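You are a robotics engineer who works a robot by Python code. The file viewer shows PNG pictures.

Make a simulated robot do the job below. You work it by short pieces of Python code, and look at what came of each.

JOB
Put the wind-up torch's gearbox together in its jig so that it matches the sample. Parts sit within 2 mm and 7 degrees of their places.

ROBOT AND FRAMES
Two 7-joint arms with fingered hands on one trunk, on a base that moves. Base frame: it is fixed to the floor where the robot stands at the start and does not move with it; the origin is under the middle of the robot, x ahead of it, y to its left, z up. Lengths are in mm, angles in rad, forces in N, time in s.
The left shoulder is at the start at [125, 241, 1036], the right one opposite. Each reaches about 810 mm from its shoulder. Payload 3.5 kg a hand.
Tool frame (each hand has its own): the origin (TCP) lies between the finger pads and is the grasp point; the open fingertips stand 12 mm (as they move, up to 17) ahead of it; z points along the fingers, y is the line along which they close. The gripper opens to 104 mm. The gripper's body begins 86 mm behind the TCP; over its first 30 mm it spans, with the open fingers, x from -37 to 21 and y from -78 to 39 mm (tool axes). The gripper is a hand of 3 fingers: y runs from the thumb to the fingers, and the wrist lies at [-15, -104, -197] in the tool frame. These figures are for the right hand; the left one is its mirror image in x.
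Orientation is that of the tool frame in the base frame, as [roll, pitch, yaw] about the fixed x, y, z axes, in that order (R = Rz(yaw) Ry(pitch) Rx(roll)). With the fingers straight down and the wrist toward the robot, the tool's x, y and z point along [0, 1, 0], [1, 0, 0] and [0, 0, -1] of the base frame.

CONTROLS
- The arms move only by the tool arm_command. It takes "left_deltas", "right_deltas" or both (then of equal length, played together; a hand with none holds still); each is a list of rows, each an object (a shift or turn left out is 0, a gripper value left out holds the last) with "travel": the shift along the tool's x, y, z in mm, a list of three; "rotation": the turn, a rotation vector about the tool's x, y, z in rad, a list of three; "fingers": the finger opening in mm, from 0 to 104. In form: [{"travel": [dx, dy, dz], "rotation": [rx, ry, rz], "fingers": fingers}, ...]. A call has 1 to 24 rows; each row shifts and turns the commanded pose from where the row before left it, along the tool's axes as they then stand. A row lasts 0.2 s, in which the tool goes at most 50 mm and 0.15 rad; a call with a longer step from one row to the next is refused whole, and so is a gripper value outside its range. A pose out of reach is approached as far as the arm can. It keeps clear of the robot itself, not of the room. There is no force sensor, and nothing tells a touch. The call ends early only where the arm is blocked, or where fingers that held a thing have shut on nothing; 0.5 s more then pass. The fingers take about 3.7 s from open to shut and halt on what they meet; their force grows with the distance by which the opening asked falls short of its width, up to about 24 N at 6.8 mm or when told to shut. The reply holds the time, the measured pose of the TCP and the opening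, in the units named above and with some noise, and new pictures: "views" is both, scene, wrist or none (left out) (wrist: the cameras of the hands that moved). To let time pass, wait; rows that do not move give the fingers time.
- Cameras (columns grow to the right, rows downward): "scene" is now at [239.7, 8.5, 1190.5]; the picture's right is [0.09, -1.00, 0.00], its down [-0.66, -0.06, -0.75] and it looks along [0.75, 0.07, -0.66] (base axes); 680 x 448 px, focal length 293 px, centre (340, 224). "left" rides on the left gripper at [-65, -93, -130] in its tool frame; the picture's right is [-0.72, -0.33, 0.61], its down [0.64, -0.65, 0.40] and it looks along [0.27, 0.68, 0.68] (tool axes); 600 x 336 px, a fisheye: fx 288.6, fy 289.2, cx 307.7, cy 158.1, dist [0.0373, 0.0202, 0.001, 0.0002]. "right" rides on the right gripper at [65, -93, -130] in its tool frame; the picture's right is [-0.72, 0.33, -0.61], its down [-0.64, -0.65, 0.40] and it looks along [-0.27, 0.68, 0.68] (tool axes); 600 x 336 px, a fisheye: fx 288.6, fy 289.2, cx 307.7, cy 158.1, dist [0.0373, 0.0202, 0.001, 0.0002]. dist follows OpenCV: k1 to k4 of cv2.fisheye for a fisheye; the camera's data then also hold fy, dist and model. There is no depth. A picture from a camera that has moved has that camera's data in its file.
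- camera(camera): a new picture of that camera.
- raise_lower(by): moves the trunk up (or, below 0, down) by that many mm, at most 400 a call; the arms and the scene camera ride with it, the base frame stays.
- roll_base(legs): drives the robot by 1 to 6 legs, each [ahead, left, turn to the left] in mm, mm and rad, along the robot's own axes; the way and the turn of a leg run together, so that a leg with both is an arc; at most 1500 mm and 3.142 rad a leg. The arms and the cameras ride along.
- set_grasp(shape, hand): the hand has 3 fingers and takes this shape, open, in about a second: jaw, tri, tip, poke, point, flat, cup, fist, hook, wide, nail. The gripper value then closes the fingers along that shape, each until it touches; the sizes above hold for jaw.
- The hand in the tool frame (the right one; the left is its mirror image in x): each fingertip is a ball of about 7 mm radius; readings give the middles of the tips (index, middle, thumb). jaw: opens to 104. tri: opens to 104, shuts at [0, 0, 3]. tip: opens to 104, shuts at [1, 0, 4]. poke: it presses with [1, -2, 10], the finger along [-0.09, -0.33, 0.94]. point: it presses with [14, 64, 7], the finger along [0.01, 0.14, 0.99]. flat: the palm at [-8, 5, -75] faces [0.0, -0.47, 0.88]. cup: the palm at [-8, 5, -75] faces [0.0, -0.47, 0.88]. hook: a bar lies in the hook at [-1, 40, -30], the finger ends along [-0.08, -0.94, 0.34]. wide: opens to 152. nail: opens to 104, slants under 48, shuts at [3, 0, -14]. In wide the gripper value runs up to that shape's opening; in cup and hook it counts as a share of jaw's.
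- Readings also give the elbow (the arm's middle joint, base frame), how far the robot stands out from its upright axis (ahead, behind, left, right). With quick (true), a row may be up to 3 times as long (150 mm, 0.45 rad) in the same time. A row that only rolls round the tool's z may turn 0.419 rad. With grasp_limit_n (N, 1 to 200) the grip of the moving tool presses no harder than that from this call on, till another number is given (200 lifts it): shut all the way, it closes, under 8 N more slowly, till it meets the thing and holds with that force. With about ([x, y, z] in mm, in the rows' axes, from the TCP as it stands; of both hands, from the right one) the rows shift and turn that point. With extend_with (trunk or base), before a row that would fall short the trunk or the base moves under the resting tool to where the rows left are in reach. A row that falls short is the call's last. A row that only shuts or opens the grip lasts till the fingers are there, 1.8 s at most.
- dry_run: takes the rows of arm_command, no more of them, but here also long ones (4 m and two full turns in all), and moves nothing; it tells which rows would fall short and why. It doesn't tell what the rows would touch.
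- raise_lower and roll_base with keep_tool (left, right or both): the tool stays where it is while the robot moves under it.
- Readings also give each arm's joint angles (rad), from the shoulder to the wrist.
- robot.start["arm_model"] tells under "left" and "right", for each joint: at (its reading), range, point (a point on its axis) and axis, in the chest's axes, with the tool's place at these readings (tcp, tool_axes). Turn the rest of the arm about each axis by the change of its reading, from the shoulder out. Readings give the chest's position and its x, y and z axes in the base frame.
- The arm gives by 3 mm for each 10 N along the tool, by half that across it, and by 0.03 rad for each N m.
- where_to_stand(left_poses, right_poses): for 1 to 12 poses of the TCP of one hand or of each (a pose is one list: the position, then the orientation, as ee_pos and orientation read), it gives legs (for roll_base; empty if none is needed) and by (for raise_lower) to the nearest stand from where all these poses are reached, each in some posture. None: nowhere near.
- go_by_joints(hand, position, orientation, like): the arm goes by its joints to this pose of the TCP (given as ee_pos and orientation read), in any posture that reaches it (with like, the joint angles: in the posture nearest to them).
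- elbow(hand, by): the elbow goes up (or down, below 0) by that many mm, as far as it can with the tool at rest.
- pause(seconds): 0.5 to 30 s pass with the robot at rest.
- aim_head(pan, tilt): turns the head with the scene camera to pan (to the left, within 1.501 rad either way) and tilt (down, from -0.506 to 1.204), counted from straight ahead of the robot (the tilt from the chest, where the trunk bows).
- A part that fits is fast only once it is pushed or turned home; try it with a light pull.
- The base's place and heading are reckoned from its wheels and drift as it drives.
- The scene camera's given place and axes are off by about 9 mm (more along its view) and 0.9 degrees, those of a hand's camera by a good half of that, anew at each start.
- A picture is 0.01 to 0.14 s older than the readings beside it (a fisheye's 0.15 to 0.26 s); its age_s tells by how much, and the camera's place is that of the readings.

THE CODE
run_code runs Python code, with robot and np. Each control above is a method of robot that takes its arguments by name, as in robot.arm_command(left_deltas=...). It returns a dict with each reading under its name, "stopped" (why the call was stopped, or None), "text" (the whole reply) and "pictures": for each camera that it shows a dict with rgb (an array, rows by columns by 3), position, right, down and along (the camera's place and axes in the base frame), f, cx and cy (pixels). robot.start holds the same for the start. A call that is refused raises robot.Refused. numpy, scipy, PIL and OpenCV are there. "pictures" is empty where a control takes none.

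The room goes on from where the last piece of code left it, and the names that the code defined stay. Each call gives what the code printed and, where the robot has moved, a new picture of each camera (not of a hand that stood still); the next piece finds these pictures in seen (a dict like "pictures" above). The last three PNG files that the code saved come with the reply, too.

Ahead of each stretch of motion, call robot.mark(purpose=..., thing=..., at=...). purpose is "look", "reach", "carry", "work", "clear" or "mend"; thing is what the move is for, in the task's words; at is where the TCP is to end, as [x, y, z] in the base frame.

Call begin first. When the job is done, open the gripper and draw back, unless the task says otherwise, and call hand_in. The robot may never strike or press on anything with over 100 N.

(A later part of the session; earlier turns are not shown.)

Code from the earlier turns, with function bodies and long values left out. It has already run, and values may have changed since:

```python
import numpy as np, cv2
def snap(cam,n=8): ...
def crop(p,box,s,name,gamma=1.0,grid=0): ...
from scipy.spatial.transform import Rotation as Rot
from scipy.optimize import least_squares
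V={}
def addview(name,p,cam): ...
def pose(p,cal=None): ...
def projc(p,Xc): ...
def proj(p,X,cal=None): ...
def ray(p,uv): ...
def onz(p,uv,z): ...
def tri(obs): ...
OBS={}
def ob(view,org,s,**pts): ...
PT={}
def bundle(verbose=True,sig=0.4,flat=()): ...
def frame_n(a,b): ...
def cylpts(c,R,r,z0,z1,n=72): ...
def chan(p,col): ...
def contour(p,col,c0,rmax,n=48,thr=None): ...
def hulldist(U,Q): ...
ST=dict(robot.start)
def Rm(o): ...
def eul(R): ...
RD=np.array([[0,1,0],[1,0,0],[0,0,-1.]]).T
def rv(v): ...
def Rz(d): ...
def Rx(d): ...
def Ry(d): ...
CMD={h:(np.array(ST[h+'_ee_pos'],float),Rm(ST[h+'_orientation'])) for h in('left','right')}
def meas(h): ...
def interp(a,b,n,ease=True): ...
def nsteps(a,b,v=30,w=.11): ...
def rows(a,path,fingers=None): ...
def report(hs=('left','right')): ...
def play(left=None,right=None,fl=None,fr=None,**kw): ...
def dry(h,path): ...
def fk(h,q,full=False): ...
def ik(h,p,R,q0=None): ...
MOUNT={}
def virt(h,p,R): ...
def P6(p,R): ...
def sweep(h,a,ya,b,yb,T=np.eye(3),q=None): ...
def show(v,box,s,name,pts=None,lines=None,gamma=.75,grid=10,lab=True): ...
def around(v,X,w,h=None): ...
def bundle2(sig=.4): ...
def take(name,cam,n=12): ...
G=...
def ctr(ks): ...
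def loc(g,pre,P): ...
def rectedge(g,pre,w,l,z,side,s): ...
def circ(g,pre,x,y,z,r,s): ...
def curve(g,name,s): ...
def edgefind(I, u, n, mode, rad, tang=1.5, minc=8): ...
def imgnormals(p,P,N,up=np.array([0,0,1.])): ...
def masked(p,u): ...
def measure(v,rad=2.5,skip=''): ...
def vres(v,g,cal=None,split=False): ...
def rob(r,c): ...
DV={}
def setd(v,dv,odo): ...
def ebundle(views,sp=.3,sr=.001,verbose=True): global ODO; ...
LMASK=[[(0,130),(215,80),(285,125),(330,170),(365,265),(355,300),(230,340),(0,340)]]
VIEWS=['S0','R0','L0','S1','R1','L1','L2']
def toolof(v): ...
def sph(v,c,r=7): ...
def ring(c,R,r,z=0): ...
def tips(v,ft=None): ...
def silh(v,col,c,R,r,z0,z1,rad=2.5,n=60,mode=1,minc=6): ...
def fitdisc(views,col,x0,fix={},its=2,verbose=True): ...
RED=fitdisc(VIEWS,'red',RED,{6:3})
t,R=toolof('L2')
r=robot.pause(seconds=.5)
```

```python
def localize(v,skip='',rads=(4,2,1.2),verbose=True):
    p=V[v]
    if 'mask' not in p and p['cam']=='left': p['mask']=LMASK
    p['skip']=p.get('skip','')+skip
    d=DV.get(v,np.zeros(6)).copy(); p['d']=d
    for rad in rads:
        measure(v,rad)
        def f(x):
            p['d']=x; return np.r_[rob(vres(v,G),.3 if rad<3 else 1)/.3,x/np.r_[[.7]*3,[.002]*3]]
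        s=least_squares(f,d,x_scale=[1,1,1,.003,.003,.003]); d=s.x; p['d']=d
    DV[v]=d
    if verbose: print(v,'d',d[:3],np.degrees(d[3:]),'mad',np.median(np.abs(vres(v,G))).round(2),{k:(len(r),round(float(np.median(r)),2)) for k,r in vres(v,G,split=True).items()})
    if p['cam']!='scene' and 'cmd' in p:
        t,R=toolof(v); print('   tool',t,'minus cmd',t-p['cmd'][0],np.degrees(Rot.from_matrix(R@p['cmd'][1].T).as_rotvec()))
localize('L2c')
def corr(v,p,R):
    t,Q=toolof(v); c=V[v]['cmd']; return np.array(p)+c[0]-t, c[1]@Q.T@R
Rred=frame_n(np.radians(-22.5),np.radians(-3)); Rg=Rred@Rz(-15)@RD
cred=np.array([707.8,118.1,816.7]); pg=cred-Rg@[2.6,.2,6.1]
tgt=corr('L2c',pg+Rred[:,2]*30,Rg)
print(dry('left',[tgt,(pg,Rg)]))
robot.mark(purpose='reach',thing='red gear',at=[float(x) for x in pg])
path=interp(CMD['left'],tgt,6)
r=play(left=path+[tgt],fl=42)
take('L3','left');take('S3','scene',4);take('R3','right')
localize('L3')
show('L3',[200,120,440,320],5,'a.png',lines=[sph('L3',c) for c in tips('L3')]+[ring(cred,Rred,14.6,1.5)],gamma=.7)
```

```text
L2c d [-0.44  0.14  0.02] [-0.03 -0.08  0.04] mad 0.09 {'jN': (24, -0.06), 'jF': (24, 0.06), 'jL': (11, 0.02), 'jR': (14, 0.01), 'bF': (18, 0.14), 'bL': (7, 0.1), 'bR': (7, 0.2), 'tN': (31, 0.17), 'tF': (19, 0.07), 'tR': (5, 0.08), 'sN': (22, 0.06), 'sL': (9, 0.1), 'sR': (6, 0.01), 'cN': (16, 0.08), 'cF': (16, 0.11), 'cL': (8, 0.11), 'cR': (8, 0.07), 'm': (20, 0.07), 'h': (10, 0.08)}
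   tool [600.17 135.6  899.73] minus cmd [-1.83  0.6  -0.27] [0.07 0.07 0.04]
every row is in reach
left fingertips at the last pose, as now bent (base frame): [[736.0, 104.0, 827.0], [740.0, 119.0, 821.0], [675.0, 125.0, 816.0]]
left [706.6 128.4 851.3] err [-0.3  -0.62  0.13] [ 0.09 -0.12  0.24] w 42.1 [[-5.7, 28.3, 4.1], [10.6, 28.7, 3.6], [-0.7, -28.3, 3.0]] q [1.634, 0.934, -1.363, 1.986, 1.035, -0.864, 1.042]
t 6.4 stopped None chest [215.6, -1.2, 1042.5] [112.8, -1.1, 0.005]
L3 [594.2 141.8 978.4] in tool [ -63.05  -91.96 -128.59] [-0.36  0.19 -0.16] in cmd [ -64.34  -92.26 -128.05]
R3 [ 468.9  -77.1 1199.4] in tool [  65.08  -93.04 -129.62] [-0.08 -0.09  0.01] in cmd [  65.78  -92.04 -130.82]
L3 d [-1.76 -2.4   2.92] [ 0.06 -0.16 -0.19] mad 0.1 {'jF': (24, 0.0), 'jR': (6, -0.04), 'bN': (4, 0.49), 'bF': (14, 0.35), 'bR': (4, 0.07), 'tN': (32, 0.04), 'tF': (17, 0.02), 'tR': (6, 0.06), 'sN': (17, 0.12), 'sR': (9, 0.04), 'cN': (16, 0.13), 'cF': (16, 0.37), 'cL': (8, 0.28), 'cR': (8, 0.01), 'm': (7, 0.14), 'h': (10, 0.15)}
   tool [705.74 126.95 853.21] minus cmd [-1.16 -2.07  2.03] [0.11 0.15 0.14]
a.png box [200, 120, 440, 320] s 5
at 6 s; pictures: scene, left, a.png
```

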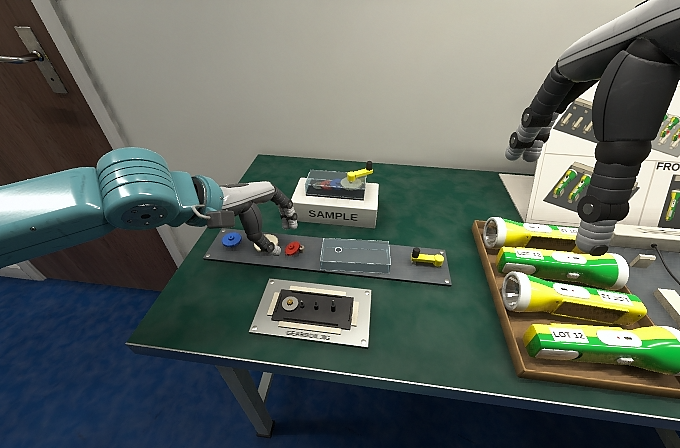

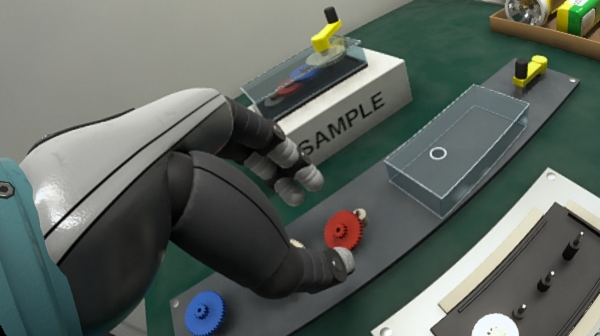

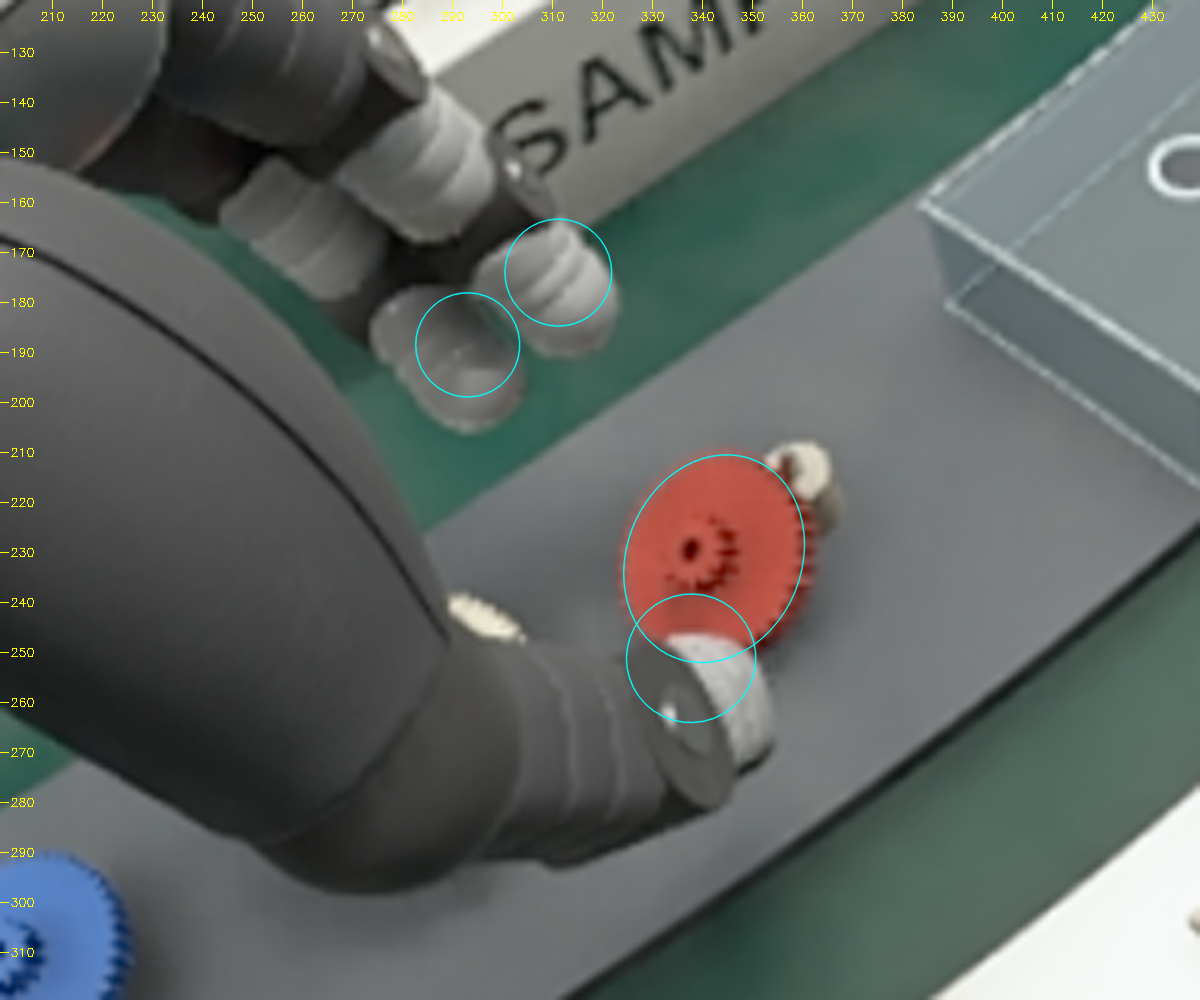

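```python
# rigid set-up: views of cameras that did not move share the same place; use commanded pose too (less noisy)
V['L2c']['mask']=LMASK
G['sx'],G['sy'],G['sw']=G['sx']+(45-G['sw'])*np.cos(np.radians(G['syaw'])),G['sy']+(45-G['sw'])*np.sin(np.radians(G['syaw'])),45
VIEWS=['S0','R0','L0','S1','R1','L1','L2','L2c','L3']
for it,rad in enumerate((2,1.5)):
    for v in VIEWS: measure(v,rad)
    ebundle(VIEWS,sp=.6,sr=.002,verbose=it==1)
V['S3']['mask']=[[(0,140),(305,170),(305,235),(285,260),(0,260)]]
V['R3']['mask']=[[(0,0),(190,0),(150,70),(120,110),(60,100),(0,80)]]
localize('S3');localize('R3')
show('L3',[260,140,400,300],6,'a.png',lines=[sph('L3',c) for c in tips('L3')],gamma=.7)
show('S3',[230,180,330,270],9,'b.png',lines=[sph('S3',c) for c in tips('L3')],gamma=.7)
show('R3',[30,0,190,130],7,'c.png',lines=[sph('R3',c) for c in tips('L3')],gamma=.7)
print(dry('left',[CMD['left']]),tips('L3'))
```

```text
jx=597.30(1.80) jy=60.10(1.48) jyaw=-2.52(0.15) jz=804.16(1.89) jw=47.38(0.15) jl=84.37(0.26) bz=807.72(1.89) bw=27.68(0.10) bl=58.57(0.18) mx=0.00(0.09) my=35.95(0.12) mz=813.63(1.87) mr=11.93(0.06) tx=712.06(1.86) ty=55.08(1.55) tyaw=-2.55(0.15) tz=804.03(1.90) tw=39.64(0.13) tl=214.31(0.63) sx=820.72(35.14) sy=50.33(2.28) syaw=-2.59(0.17) sz=847.04(1.85) sw=23.59(35.19) sl=84.56(0.27) cx=701.78(1.81) cy=2.81(1.47) cyaw=1.40(0.16) cz=828.33(1.86) cw=26.71(0.09) cl=57.78(0.18) hx=0.20(0.08) hy=29.47(0.12) hr=5.23(0.05) eL=0.19(0.04) eR=0.23(0.03) eS=0.16(0.03)
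{'scene': (array([ 5.06, -6.63,  1.56]), array([-0.15,  0.58, -0.16])), 'left': (array([ 1.07, -0.89,  4.62]), array([-0.32, -0.41, -0.02])), 'right': (array([1.2 , 3.17, 9.47]), array([-0.37,  0.45, -0.  ]))} [ 1.9   0.04 -0.  ]
S0 [ 0.26 -0.1   0.08] [-0.03 -0.01  0.01] mad 0.1 {'jN': 0.08, 'jF': 0.03, 'jL': -0.04, 'jR': 0.07, 'bF': 0.02, 'bL': -0.02, 'bR': -0.16, 'tN': 0.01, 'tF': -0.04, 'tL': 0.03, 'tR': 0.03, 'sN': -0.05, 'sL': -0.0, 'sR': -0.04, 'cN': -0.18, 'cF': -0.3, 'cL': -0.13, 'cR': -0.1, 'm': -0.04, 'h': -0.07}
R0 [-0.36 -0.18  0.52] [-0.01 -0.02 -0.07] mad 0.06 {'jN': 0.06, 'jF': 0.05, 'jL': -0.02, 'bF': -0.1, 'bL': -0.05, 'tN': -0.05, 'tF': 0.03, 'tR': -0.07, 'sN': 0.05, 'sR': -0.0, 'cN': -0.11, 'cF': -0.31, 'cL': -0.04, 'cR': -0.08, 'm': -0.07, 'h': -0.09}
L0 [0.1  0.28 0.34] [0.06 0.02 0.09] mad 0.06 {'jN': 0.08, 'jF': 0.03, 'jR': 0.01, 'bF': -0.07, 'bR': -0.1, 'tN': -0.06, 'tF': 0.01, 'tL': -0.03, 'sN': -0.02, 'sL': -0.1, 'sR': -0.06, 'cN': -0.06, 'cF': -0.31, 'cL': -0.06, 'cR': -0.17, 'm': -0.04, 'h': 0.02}
S1 [-0.19  0.03 -0.01] [ 0.    0.01 -0.03] mad 0.1 {'jN': -0.06, 'jF': 0.01, 'jL': -0.03, 'jR': -0.03, 'bF': -0.07, 'bL': 0.04, 'bR': -0.22, 'tN': 0.03, 'tF': -0.04, 'tL': 0.08, 'tR': 0.02, 'sN': -0.01, 'sL': 0.01, 'sR': 0.13, 'cN': -0.12, 'cF': -0.14, 'cL': -0.08, 'cR': 0.01, 'm': -0.02, 'h': -0.05}
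R1 [ 0.44 -0.02 -0.7 ] [-0.06  0.02  0.  ] mad 0.05 {'jN': 0.01, 'jF': -0.05, 'jL': 0.02, 'bF': -0.05, 'bL': -0.03, 'tN': -0.07, 'tF': -0.03, 'tL': -0.02, 'tR': -0.01, 'sN': -0.02, 'sL': 0.05, 'sR': -0.02, 'cN': -0.03, 'cF': 0.01, 'cL': -0.02, 'cR': 0.1, 'm': -0.06, 'h': 0.05}
L1 [-0.    0.33 -0.12] [-0.05  0.01 -0.03] mad 0.06 {'jN': 0.02, 'jF': -0.07, 'jR': -0.0, 'bF': -0.07, 'bR': 0.08, 'tN': -0.08, 'tF': -0.03, 'tL': -0.0, 'tR': -0.03, 'sN': -0.06, 'sL': -0.11, 'sR': -0.1, 'cN': -0.03, 'cF': 0.0, 'cL': -0.06, 'cR': -0.06, 'm': 0.05, 'h': -0.14}
L2 [ 0.44 -0.03 -0.4 ] [0.01 0.04 0.1 ] mad 0.06 {'jN': -0.05, 'jF': 0.03, 'jL': 0.0, 'jR': -0.01, 'bF': 0.07, 'bL': 0.04, 'bR': 0.15, 'tN': 0.15, 'tF': 0.06, 'tR': 0.1, 'sN': 0.01, 'sL': 0.03, 'sR': -0.02, 'cN': 0.06, 'cF': 0.08, 'cL': -0.0, 'cR': 0.06, 'm': 0.02, 'h': 0.03}
L2c [-0.04  0.22 -0.46] [-0.03 -0.02  0.08] mad 0.07 {'jN': -0.04, 'jF': 0.05, 'jL': 0.02, 'jR': 0.01, 'bF': 0.09, 'bL': 0.01, 'bR': 0.17, 'tN': 0.13, 'tF': 0.05, 'tR': 0.08, 'sN': 0.01, 'sL': 0.07, 'sR': -0.01, 'cN': 0.01, 'cF': 0.01, 'cL': 0.05, 'cR': 0.07, 'm': 0.04, 'h': -0.02}
L3 [-0.64 -0.53  0.76] [ 0.07 -0.12 -0.14] mad 0.07 {'jF': -0.01, 'jR': -0.08, 'bN': 0.13, 'bF': 0.05, 'bR': 0.15, 'tN': -0.02, 'tF': -0.01, 'tR': 0.03, 'sN': 0.09, 'sR': 0.05, 'cN': 0.08, 'cF': 0.18, 'cL': 0.11, 'cR': -0.01, 'm': 0.2, 'h': 0.1}
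S3 d [-0.4  -0.14  0.25] [ 0.01  0.01 -0.  ] mad 0.09 {'jN': (24, -0.01), 'jF': (24, -0.01), 'jL': (14, -0.01), 'jR': (14, -0.02), 'bF': (18, -0.03), 'bL': (9, 0.06), 'bR': (9, -0.18), 'tN': (40, 0.01), 'tF': (20, -0.05), 'tR': (9, -0.01), 'sN': (18, -0.05), 'sR': (9, 0.09), 'cN': (16, -0.05), 'cF': (15, -0.14), 'cL': (8, -0.09), 'cR': (8, -0.02), 'm': (20, -0.09), 'h': (10, 0.03)}
R3 d [-0.41 -0.21 -0.84] [-0.05  0.   -0.09] mad 0.07 {'jN': (24, 0.02), 'jF': (18, -0.04), 'jL': (9, 0.04), 'bF': (18, 0.0), 'bL': (9, -0.0), 'tN': (23, -0.12), 'tF': (24, -0.06), 'tR': (8, 0.03), 'sN': (15, 0.02), 'sR': (9, 0.01), 'cN': (14, -0.06), 'cF': (16, -0.07), 'cR': (8, 0.26), 'm': (20, -0.12), 'h': (10, 0.03)}
   tool [ 561.42 -142.8  1069.88] minus cmd [0.32 0.1  1.18] [-0.01  0.12 -0.1 ]
a.png box [260, 140, 400, 300] s 6
b.png box [230, 180, 330, 270] s 9
c.png box [30, 0, 190, 130] s 7
every row is in reach
left fingertips at the last pose, as now bent (base frame): [[732.0, 116.0, 854.0], [737.0, 131.0, 848.0], [679.0, 135.0, 844.0]] [[732.72 115.86 853.34]
 [737.4  130.56 848.05]
 [679.49 133.59 844.31]]
at 6 s; pictures: scene, a.png, b.png, c.png
```

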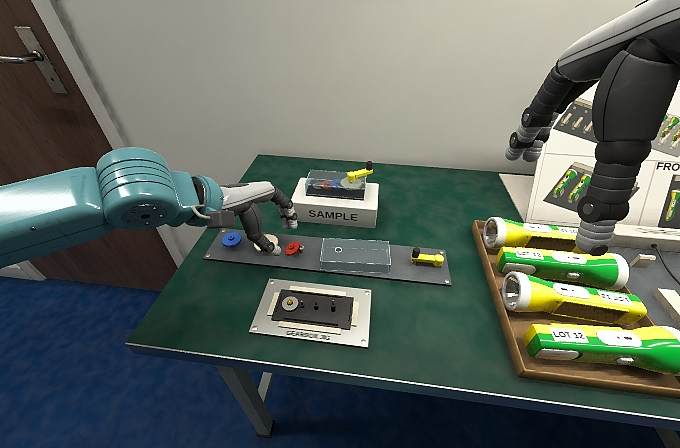

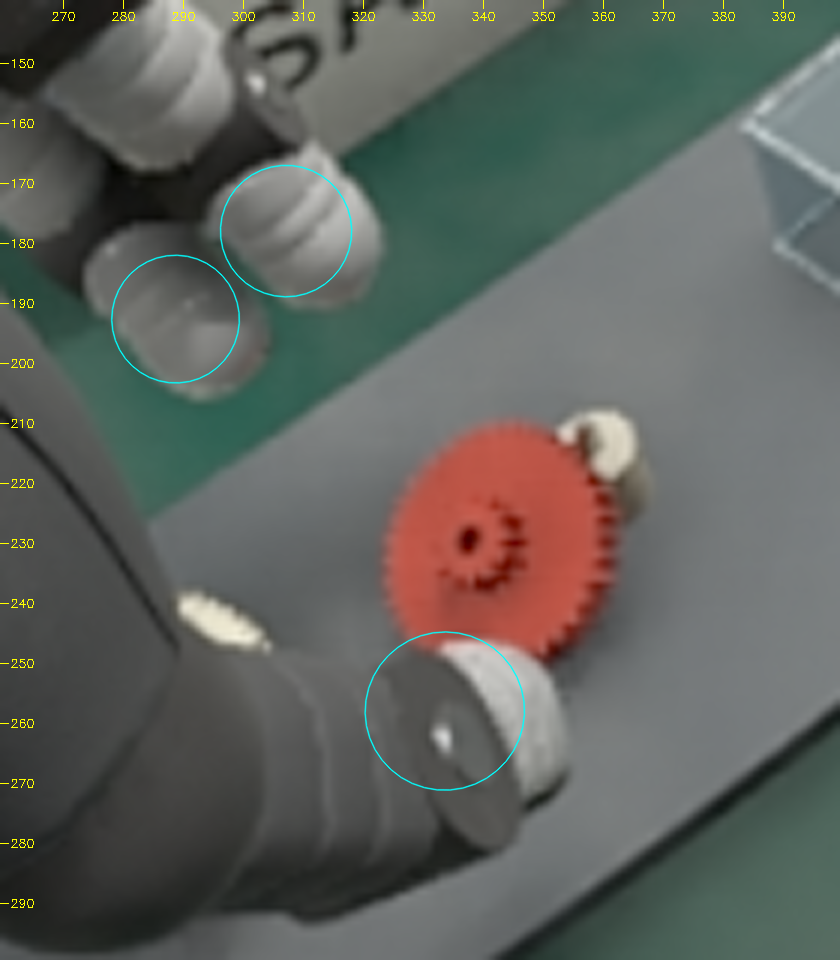

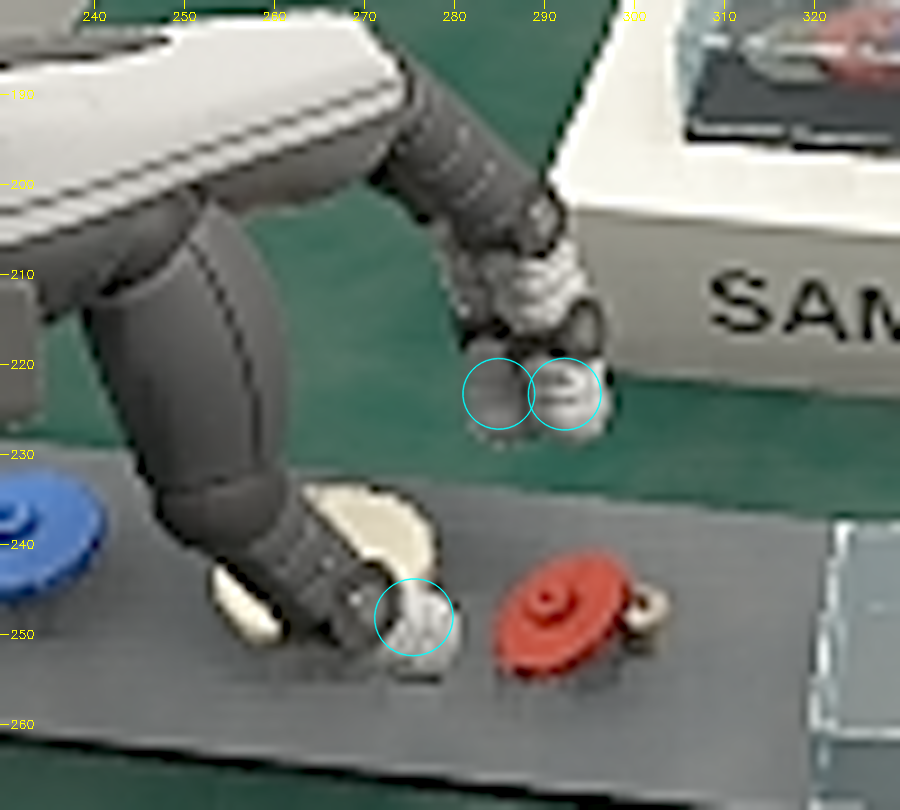

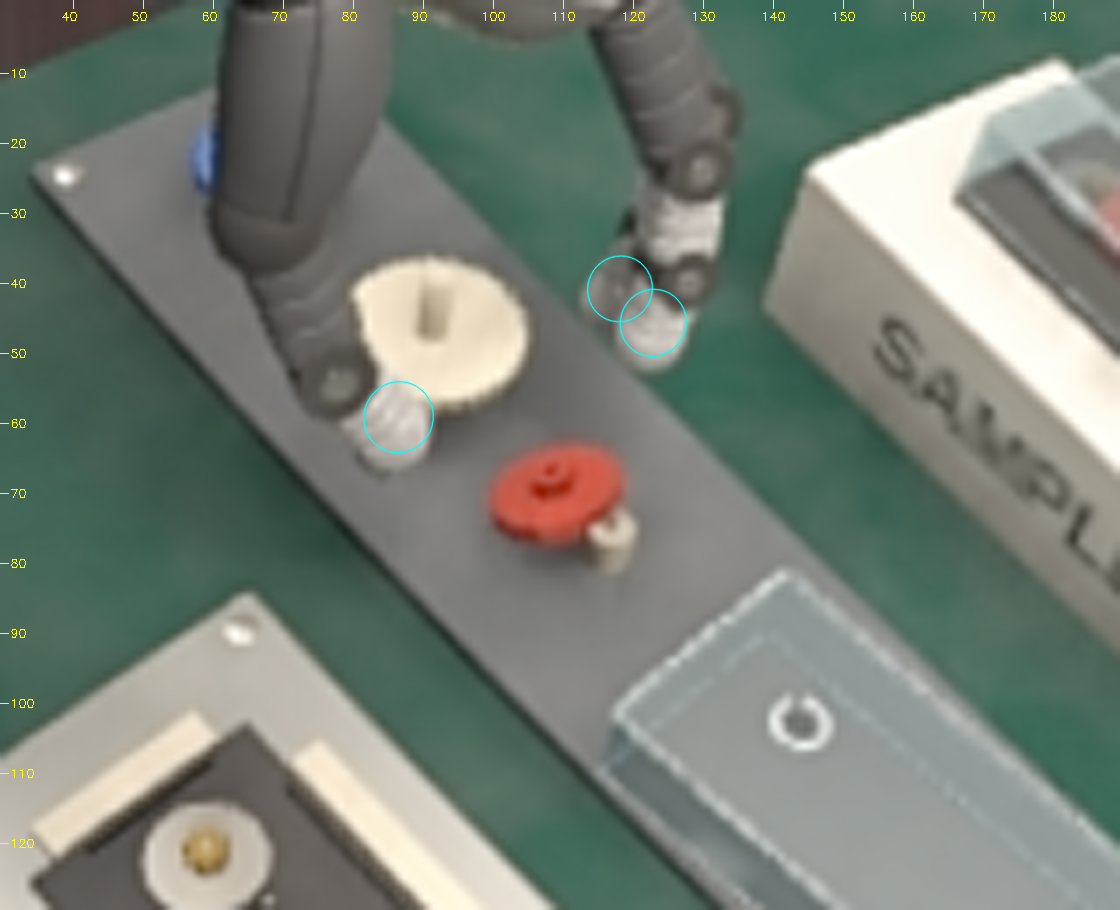

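```python
def refreshPT():
    for k in OBS:
        if len(OBS[k])>=2: PT[k]=tri(OBS[k])
refreshPT()
print({k:PT[k] for k in['P1','P2','P3','M','Rtop','Wtop','Btop','knob','hub','Sknob','Shub']})
for yaw,tilt,P in((62,28,[738,-18,876]),(66,32,[738,-10,876]),(70,36,[735,-5,880])):
    R=Rz(yaw)@Ry(-tilt)@RD; v=virt('right',P,R)
    print(yaw,tilt,v['position'],'wrist',P+R@[-15,-104,-197],'thumb',P+R@[0,-43,3],{k:proj(v,PT[k])[0].round() for k in['JFL','JNL','JFR','JNR','P1','P3','Wtop','Btop','Rtop','hole']})
    q,e=ik('right',np.array(P),R); print(q,e,fk('right',q,True)[2][3],dry('right',[(P,R)]))
```

```text
{'P1': array([598.08,  77.54, 822.71]), 'P2': array([597.37,  56.13, 826.83]), 'P3': array([595.91,  30.77, 833.34]), 'M': array([598.93,  96.12, 817.81]), 'Rtop': array([711.79, 118.08, 817.53]), 'Wtop': array([715.76, 164.5 , 836.91]), 'Btop': array([717.88, 229.05, 824.24]), 'knob': array([703.87, -98.52, 838.21]), 'hub': array([ 700.29, -139.06,  826.16]), 'Sknob': array([858.18, -13.17, 909.2 ]), 'Shub': array([836.58,  20.5 , 896.05])}
62 28 [ 613.4  -113.28  945.84] wrist [ 664.71 -187.78 1001.12] thumb [720.84 -50.28 853.16] {'JFL': array([126.,  91.]), 'JNL': array([35., 38.]), 'JFR': array([ 74., 254.]), 'JNR': array([-120.,  174.]), 'P1': array([60., 80.]), 'P3': array([ 34., 102.]), 'Wtop': array([203.,  88.]), 'Btop': array([195.,  73.]), 'Rtop': array([190., 125.]), 'hole': array([191., 178.])}
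[ 1.4   0.58 -1.02  1.66  1.42 -0.75 -0.23] 0.004578761470382775 [ 479.24 -385.67  930.4 ] every row is in reach
right fingertips at the last pose, as now bent (base frame): [[757.0, 32.0, 901.0], [773.0, 25.0, 901.0], [714.0, -63.0, 847.0]]
66 32 [ 618.51 -117.87  935.72] wrist [ 673.37 -192.04  987.95] thumb [723.81 -41.86 850.67] {'JFL': array([129., 104.]), 'JNL': array([42., 47.]), 'JFR': array([ 68., 258.]), 'JNR': array([-126.,  159.]), 'P1': array([64., 86.]), 'P3': array([ 38., 102.]), 'Wtop': array([206., 105.]), 'Btop': array([199.,  91.]), 'Rtop': array([192., 140.]), 'hole': array([192., 190.])}
[ 1.3   0.52 -0.89  1.61  1.5  -0.78 -0.44] 0.004971076318760685 [ 474.8  -371.67  905.21] every row is in reach
right fingertips at the last pose, as now bent (base frame): [[753.0, 39.0, 905.0], [769.0, 34.0, 904.0], [718.0, -54.0, 843.0]]
70 36 [ 622.02 -124.53  929.31] wrist [ 680.71 -198.    978.25] thumb [723.7  -36.03 852.3 ] {'JFL': array([133., 122.]), 'JNL': array([49., 62.]), 'JFR': array([ 66., 264.]), 'JNR': array([-120.,  151.]), 'P1': array([70., 99.]), 'P3': array([ 44., 110.]), 'Wtop': array([208., 125.]), 'Btop': array([201., 113.]), 'Rtop': array([194., 159.]), 'hole': array([194., 204.])}
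[ 1.21  0.45 -0.75  1.57  1.57 -0.86 -0.61] 0.00507257162930079 [ 469.59 -355.56  882.76] every row is in reach
right fingertips at the last pose, as now bent (base frame): [[746.0, 43.0, 912.0], [762.0, 39.0, 912.0], [719.0, -48.0, 844.0]]
at 6 s; pictures: scene
```

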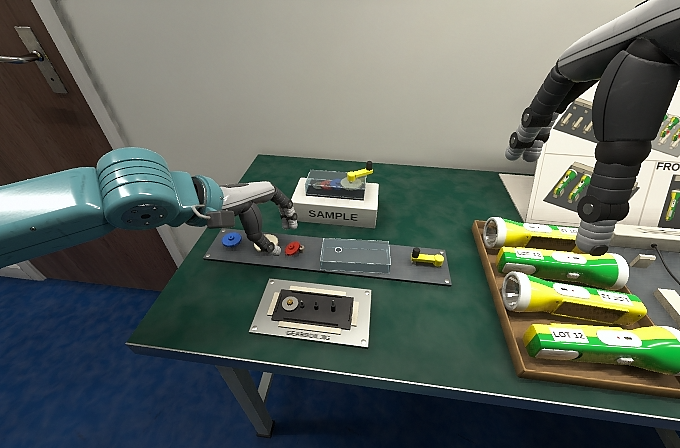

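```python
def follow(h,path,q=None):
    q=np.array(ST[h+'_joint angles'] if q is None else q); out=[]
    for p,R in path:
        q,e=ik(h,np.array(p),R,q); out.append((q,e,fk(h,q,True)[2]))
    return out
o=follow('left',interp(V['L2c']['cmd'],CMD['left'],8),V['L2c']['st']['left_joint angles']); print(o[-1][0],ST['left_joint angles'],o[-1][2][3],ST['left_elbow'])
for yaw,tilt,P in((72,20,[712,-5,872]),(75,24,[712,0,874]),(80,24,[712,0,874])):
    R=Rz(yaw)@Ry(-tilt)@RD; v=virt('right',P,R)
    print(yaw,tilt,v['position'],'wrist',P+R@[-15,-104,-197],'thumb',P+R@[0,-43,3],{k:proj(v,PT[k])[0].round() for k in['JFL','JNL','JFR','JNR','P1','P3','Wtop','Btop','Rtop','hole']})
    o=follow('right',interp(CMD['right'],(np.array(P),R),14)); print(o[-1][0],o[-1][1],o[-1][2][3],min(x[2][3][2] for x in o))
```

```text
[ 1.64  0.94 -1.37  1.98  1.04 -0.86  1.04] [1.634, 0.934, -1.363, 1.986, 1.035, -0.864, 1.042] [432.27 465.51 996.6 ] [428.9, 465.4, 995.2]
72 20 [ 609.27 -109.91  961.01] wrist [ 675.25 -166.66 1021.55] thumb [699.83 -42.45 854.47] {'JFL': array([188., 100.]), 'JNL': array([106.,  46.]), 'JFR': array([126., 254.]), 'JNR': array([-34., 168.]), 'P1': array([126.,  91.]), 'P3': array([101., 115.]), 'Wtop': array([262., 102.]), 'Btop': array([257.,  85.]), 'Rtop': array([247., 138.]), 'hole': array([241., 194.])}
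[ 1.5   0.52 -1.08  1.59  1.57 -0.92 -0.38] 0.000441066409139321 [ 495.45 -369.23  949.69] 949.694180944218
75 24 [ 613.38 -115.83  953.62] wrist [ 681.16 -173.05 1011.67] thumb [702.15 -36.77 853.77] {'JFL': array([187., 114.]), 'JNL': array([107.,  58.]), 'JFR': array([119., 261.]), 'JNR': array([-39., 164.]), 'P1': array([126., 100.]), 'P3': array([101., 120.]), 'Wtop': array([260., 118.]), 'Btop': array([255., 102.]), 'Rtop': array([244., 153.]), 'hole': array([239., 205.])}
[ 1.45  0.51 -1.03  1.56  1.65 -0.9  -0.51] 0.0004914231964791015 [ 492.65 -367.23  939.06] 939.0623994944431
80 24 [ 623.85 -123.98  953.62] wrist [ 696.36 -175.08 1011.67] thumb [705.39 -37.48 853.77] {'JFL': array([198., 119.]), 'JNL': array([124.,  61.]), 'JFR': array([119., 250.]), 'JNR': array([-22., 145.]), 'P1': array([138., 100.]), 'P3': array([112., 114.]), 'Wtop': array([270., 126.]), 'Btop': array([267., 112.]), 'Rtop': array([253., 159.]), 'hole': array([242., 206.])}
[ 1.44  0.47 -0.98  1.48  1.73 -0.99 -0.65] 0.0004729417074001664 [ 496.47 -355.96  935.46] 935.4611428141282
at 6 s; pictures: none, as the robot has not moved
```

```python
tgt=(np.array([730.,-8,876]),Rz(72)@Ry(-20)@RD)
robot.mark(purpose='look',thing='red gear and the pins in the jig',at=[730,-8,876])
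n=nsteps(CMD['right'],tgt,28,.11)
r=play(right=interp(CMD['right'],tgt,n),fr=72); print(ST['right_elbow'])
take('R4','right');take('L4','left');take('S4','scene',4)
show('R4',[0,0,330,300],4,'a.png',PT,lines=[sph('R4',c) for c in tips('L3')],lab=False)
```

```text
right [728.9  -7.9 877.9] err [-1.1  0.1  1.9] [ 0.32 -0.04 -0.14] w 74.3 [[6.3, 42.0, 4.9], [-10.8, 43.1, 3.2], [-0.3, -44.2, 3.0]] q [1.566, 0.515, -1.14, 1.511, 1.665, -0.888, -0.445]
t 9.3 stopped None chest [215.7, -1.4, 1042.0] [112.8, -1.1, 0.005]
[500.5, -369.0, 963.8]
R4 [ 625.4 -113.   966.8] in tool [  65.72  -93.04 -129.17] [ 0.08 -0.07 -0.03] in cmd [  67.03  -93.16 -130.53]
L4 [593.9 141.4 978.6] in tool [ -63.23  -91.91 -128.52] [-0.38  0.13 -0.14] in cmd [ -64.85  -92.43 -128.1 ]
a.png box [0, 0, 330, 300] s 4
at 9 s; pictures: scene, right, a.png
```

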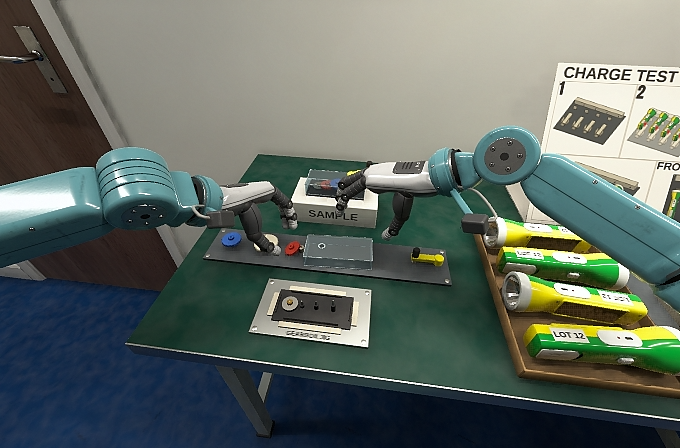

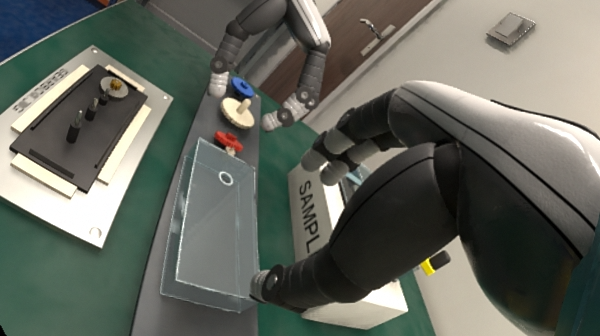

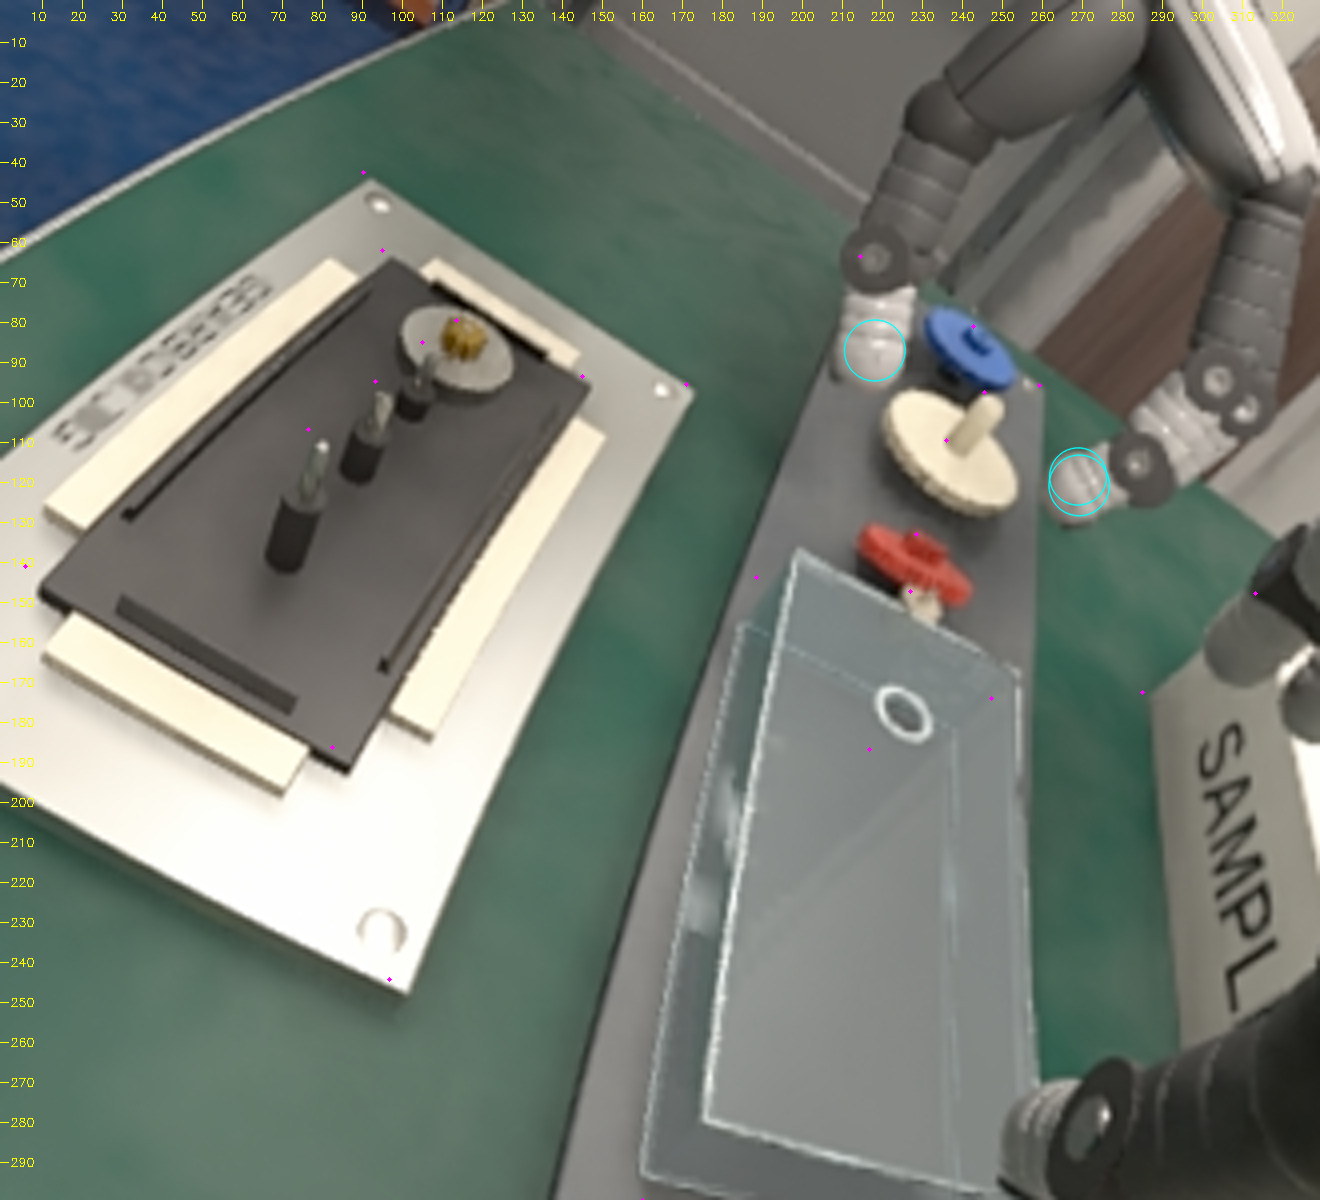

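```python
d=np.abs(V['L4']['rgb']-V['L3']['rgb']).mean(2); d2=np.abs(V['S4']['rgb']-V['S3']['rgb']).mean(2)
crop(np.dstack([np.clip(d*5,0,255)]*3),(200,0,600,336),3,'a.png')
show('L4',[300,40,600,300],4,'b.png')
show('S4',[220,160,460,290],5,'c.png')
```

```text
b.png box [300, 40, 600, 300] s 4
c.png box [220, 160, 460, 290] s 5
at 9 s; pictures: a.png, b.png, c.png
```

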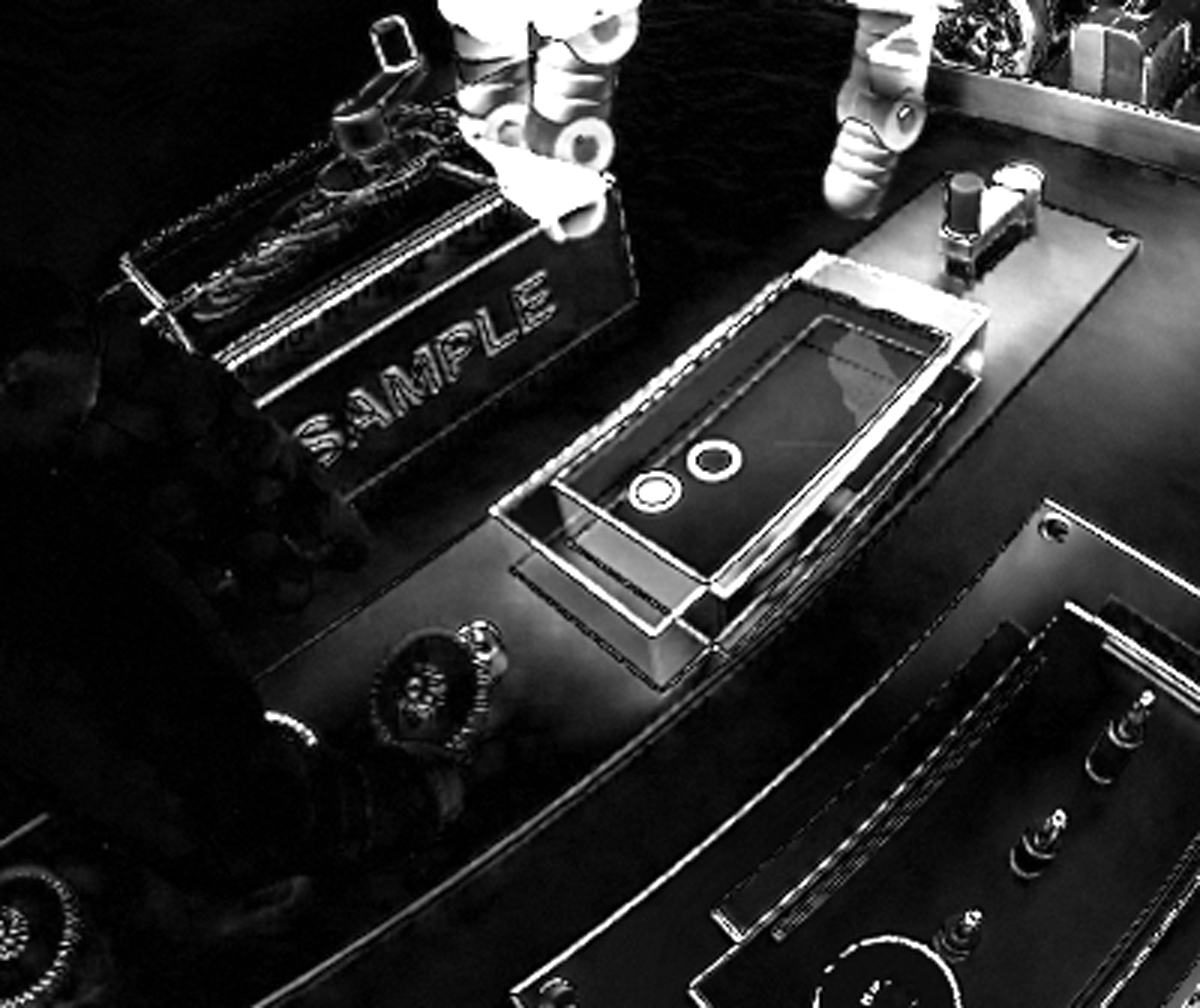

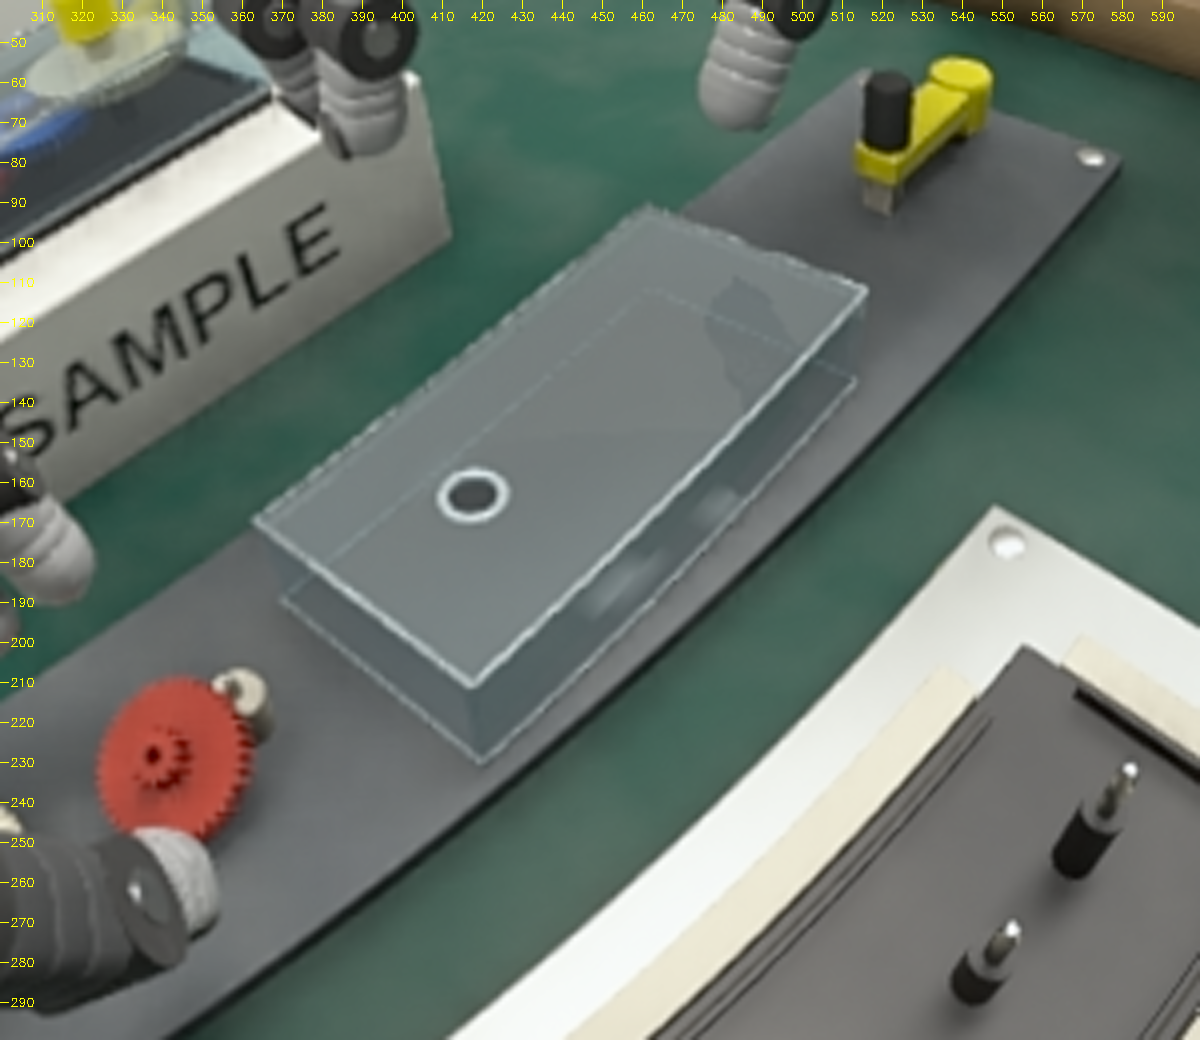

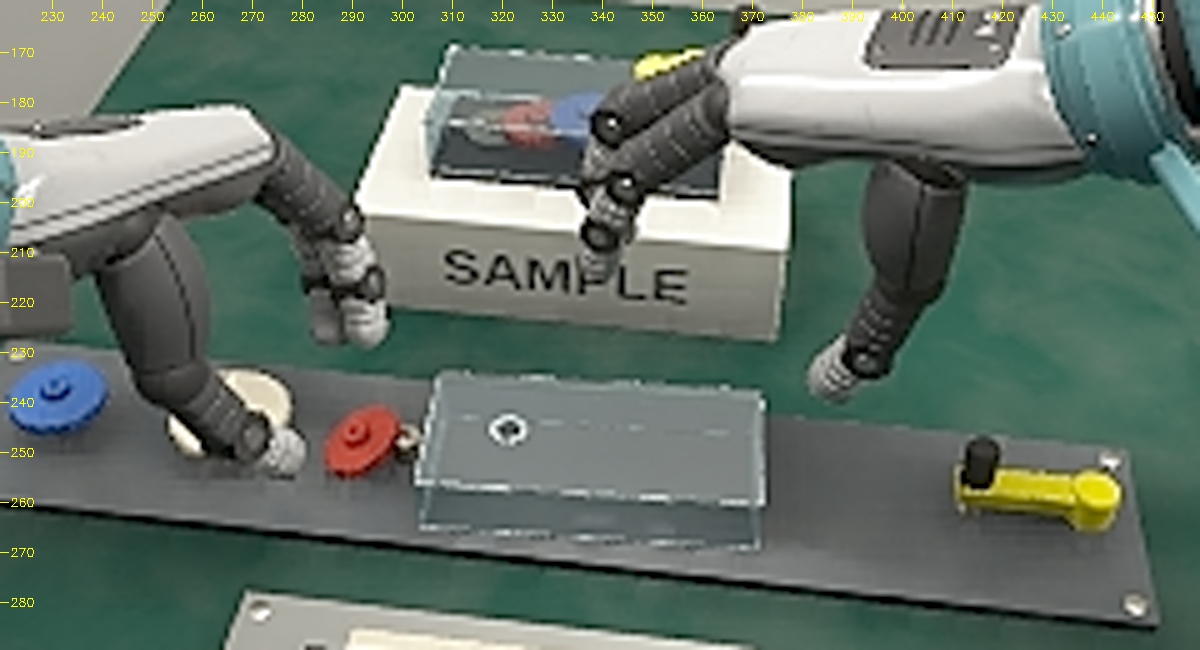

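```python
print([V[v]['age_s'] for v in('L4','R4','S4')], onz(V['L4'],(417.5,163.2),G['cz']),onz(V['R4'],(225.3,178),G['cz']),onz(V['S4'],(321,245.4),G['cz']),PT['hole'])
r=robot.pause(seconds=1.0); ST.update(r); report()
take('R5','right');take('L5','left');take('S5','scene',4)
show('L5',[300,40,600,300],4,'b.png')
show('S5',[220,160,460,290],5,'c.png')
show('R5',[170,50,320,200],7,'a.png')
```

```text
[0.187, 0.202, 0.105] [705.63  49.22 828.33] [707.34  45.94 828.33] [707.92  62.3  828.33] [700.85  32.55 828.95]
left [706.4 128.5 851.3] err [-0.5  -0.52  0.13] [ 0.12 -0.02  0.26] w 42.1 [[-5.7, 28.3, 4.1], [10.6, 28.7, 3.6], [-0.7, -28.3, 3.0]] q [1.635, 0.934, -1.363, 1.988, 1.035, -0.866, 1.045]
right [729.   -7.8 877.7] err [-1.   0.2  1.7] [ 0.3  -0.1  -0.14] w 74.3 [[6.3, 42.0, 4.9], [-10.8, 43.1, 3.2], [-0.3, -44.2, 3.0]] q [1.566, 0.515, -1.14, 1.513, 1.663, -0.887, -0.442]
t 10.3 stopped None chest [215.9, -1.2, 1042.0] [112.8, -1.1, 0.005]
R5 [ 625.3 -112.6  966.7] in tool [  65.92  -92.77 -129.25] [-0.02 -0.06  0.03] in cmd [  67.25  -92.86 -130.32]
L5 [594.  141.7 978.4] in tool [ -63.12  -92.18 -128.38] [-0.3   0.11 -0.16] in cmd [ -64.48  -92.43 -128.03]
b.png box [300, 40, 600, 300] s 4
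c.png box [220, 160, 460, 290] s 5
a.png box [170, 50, 320, 200] s 7
at 10 s; pictures: scene, b.png, c.png, a.png
```

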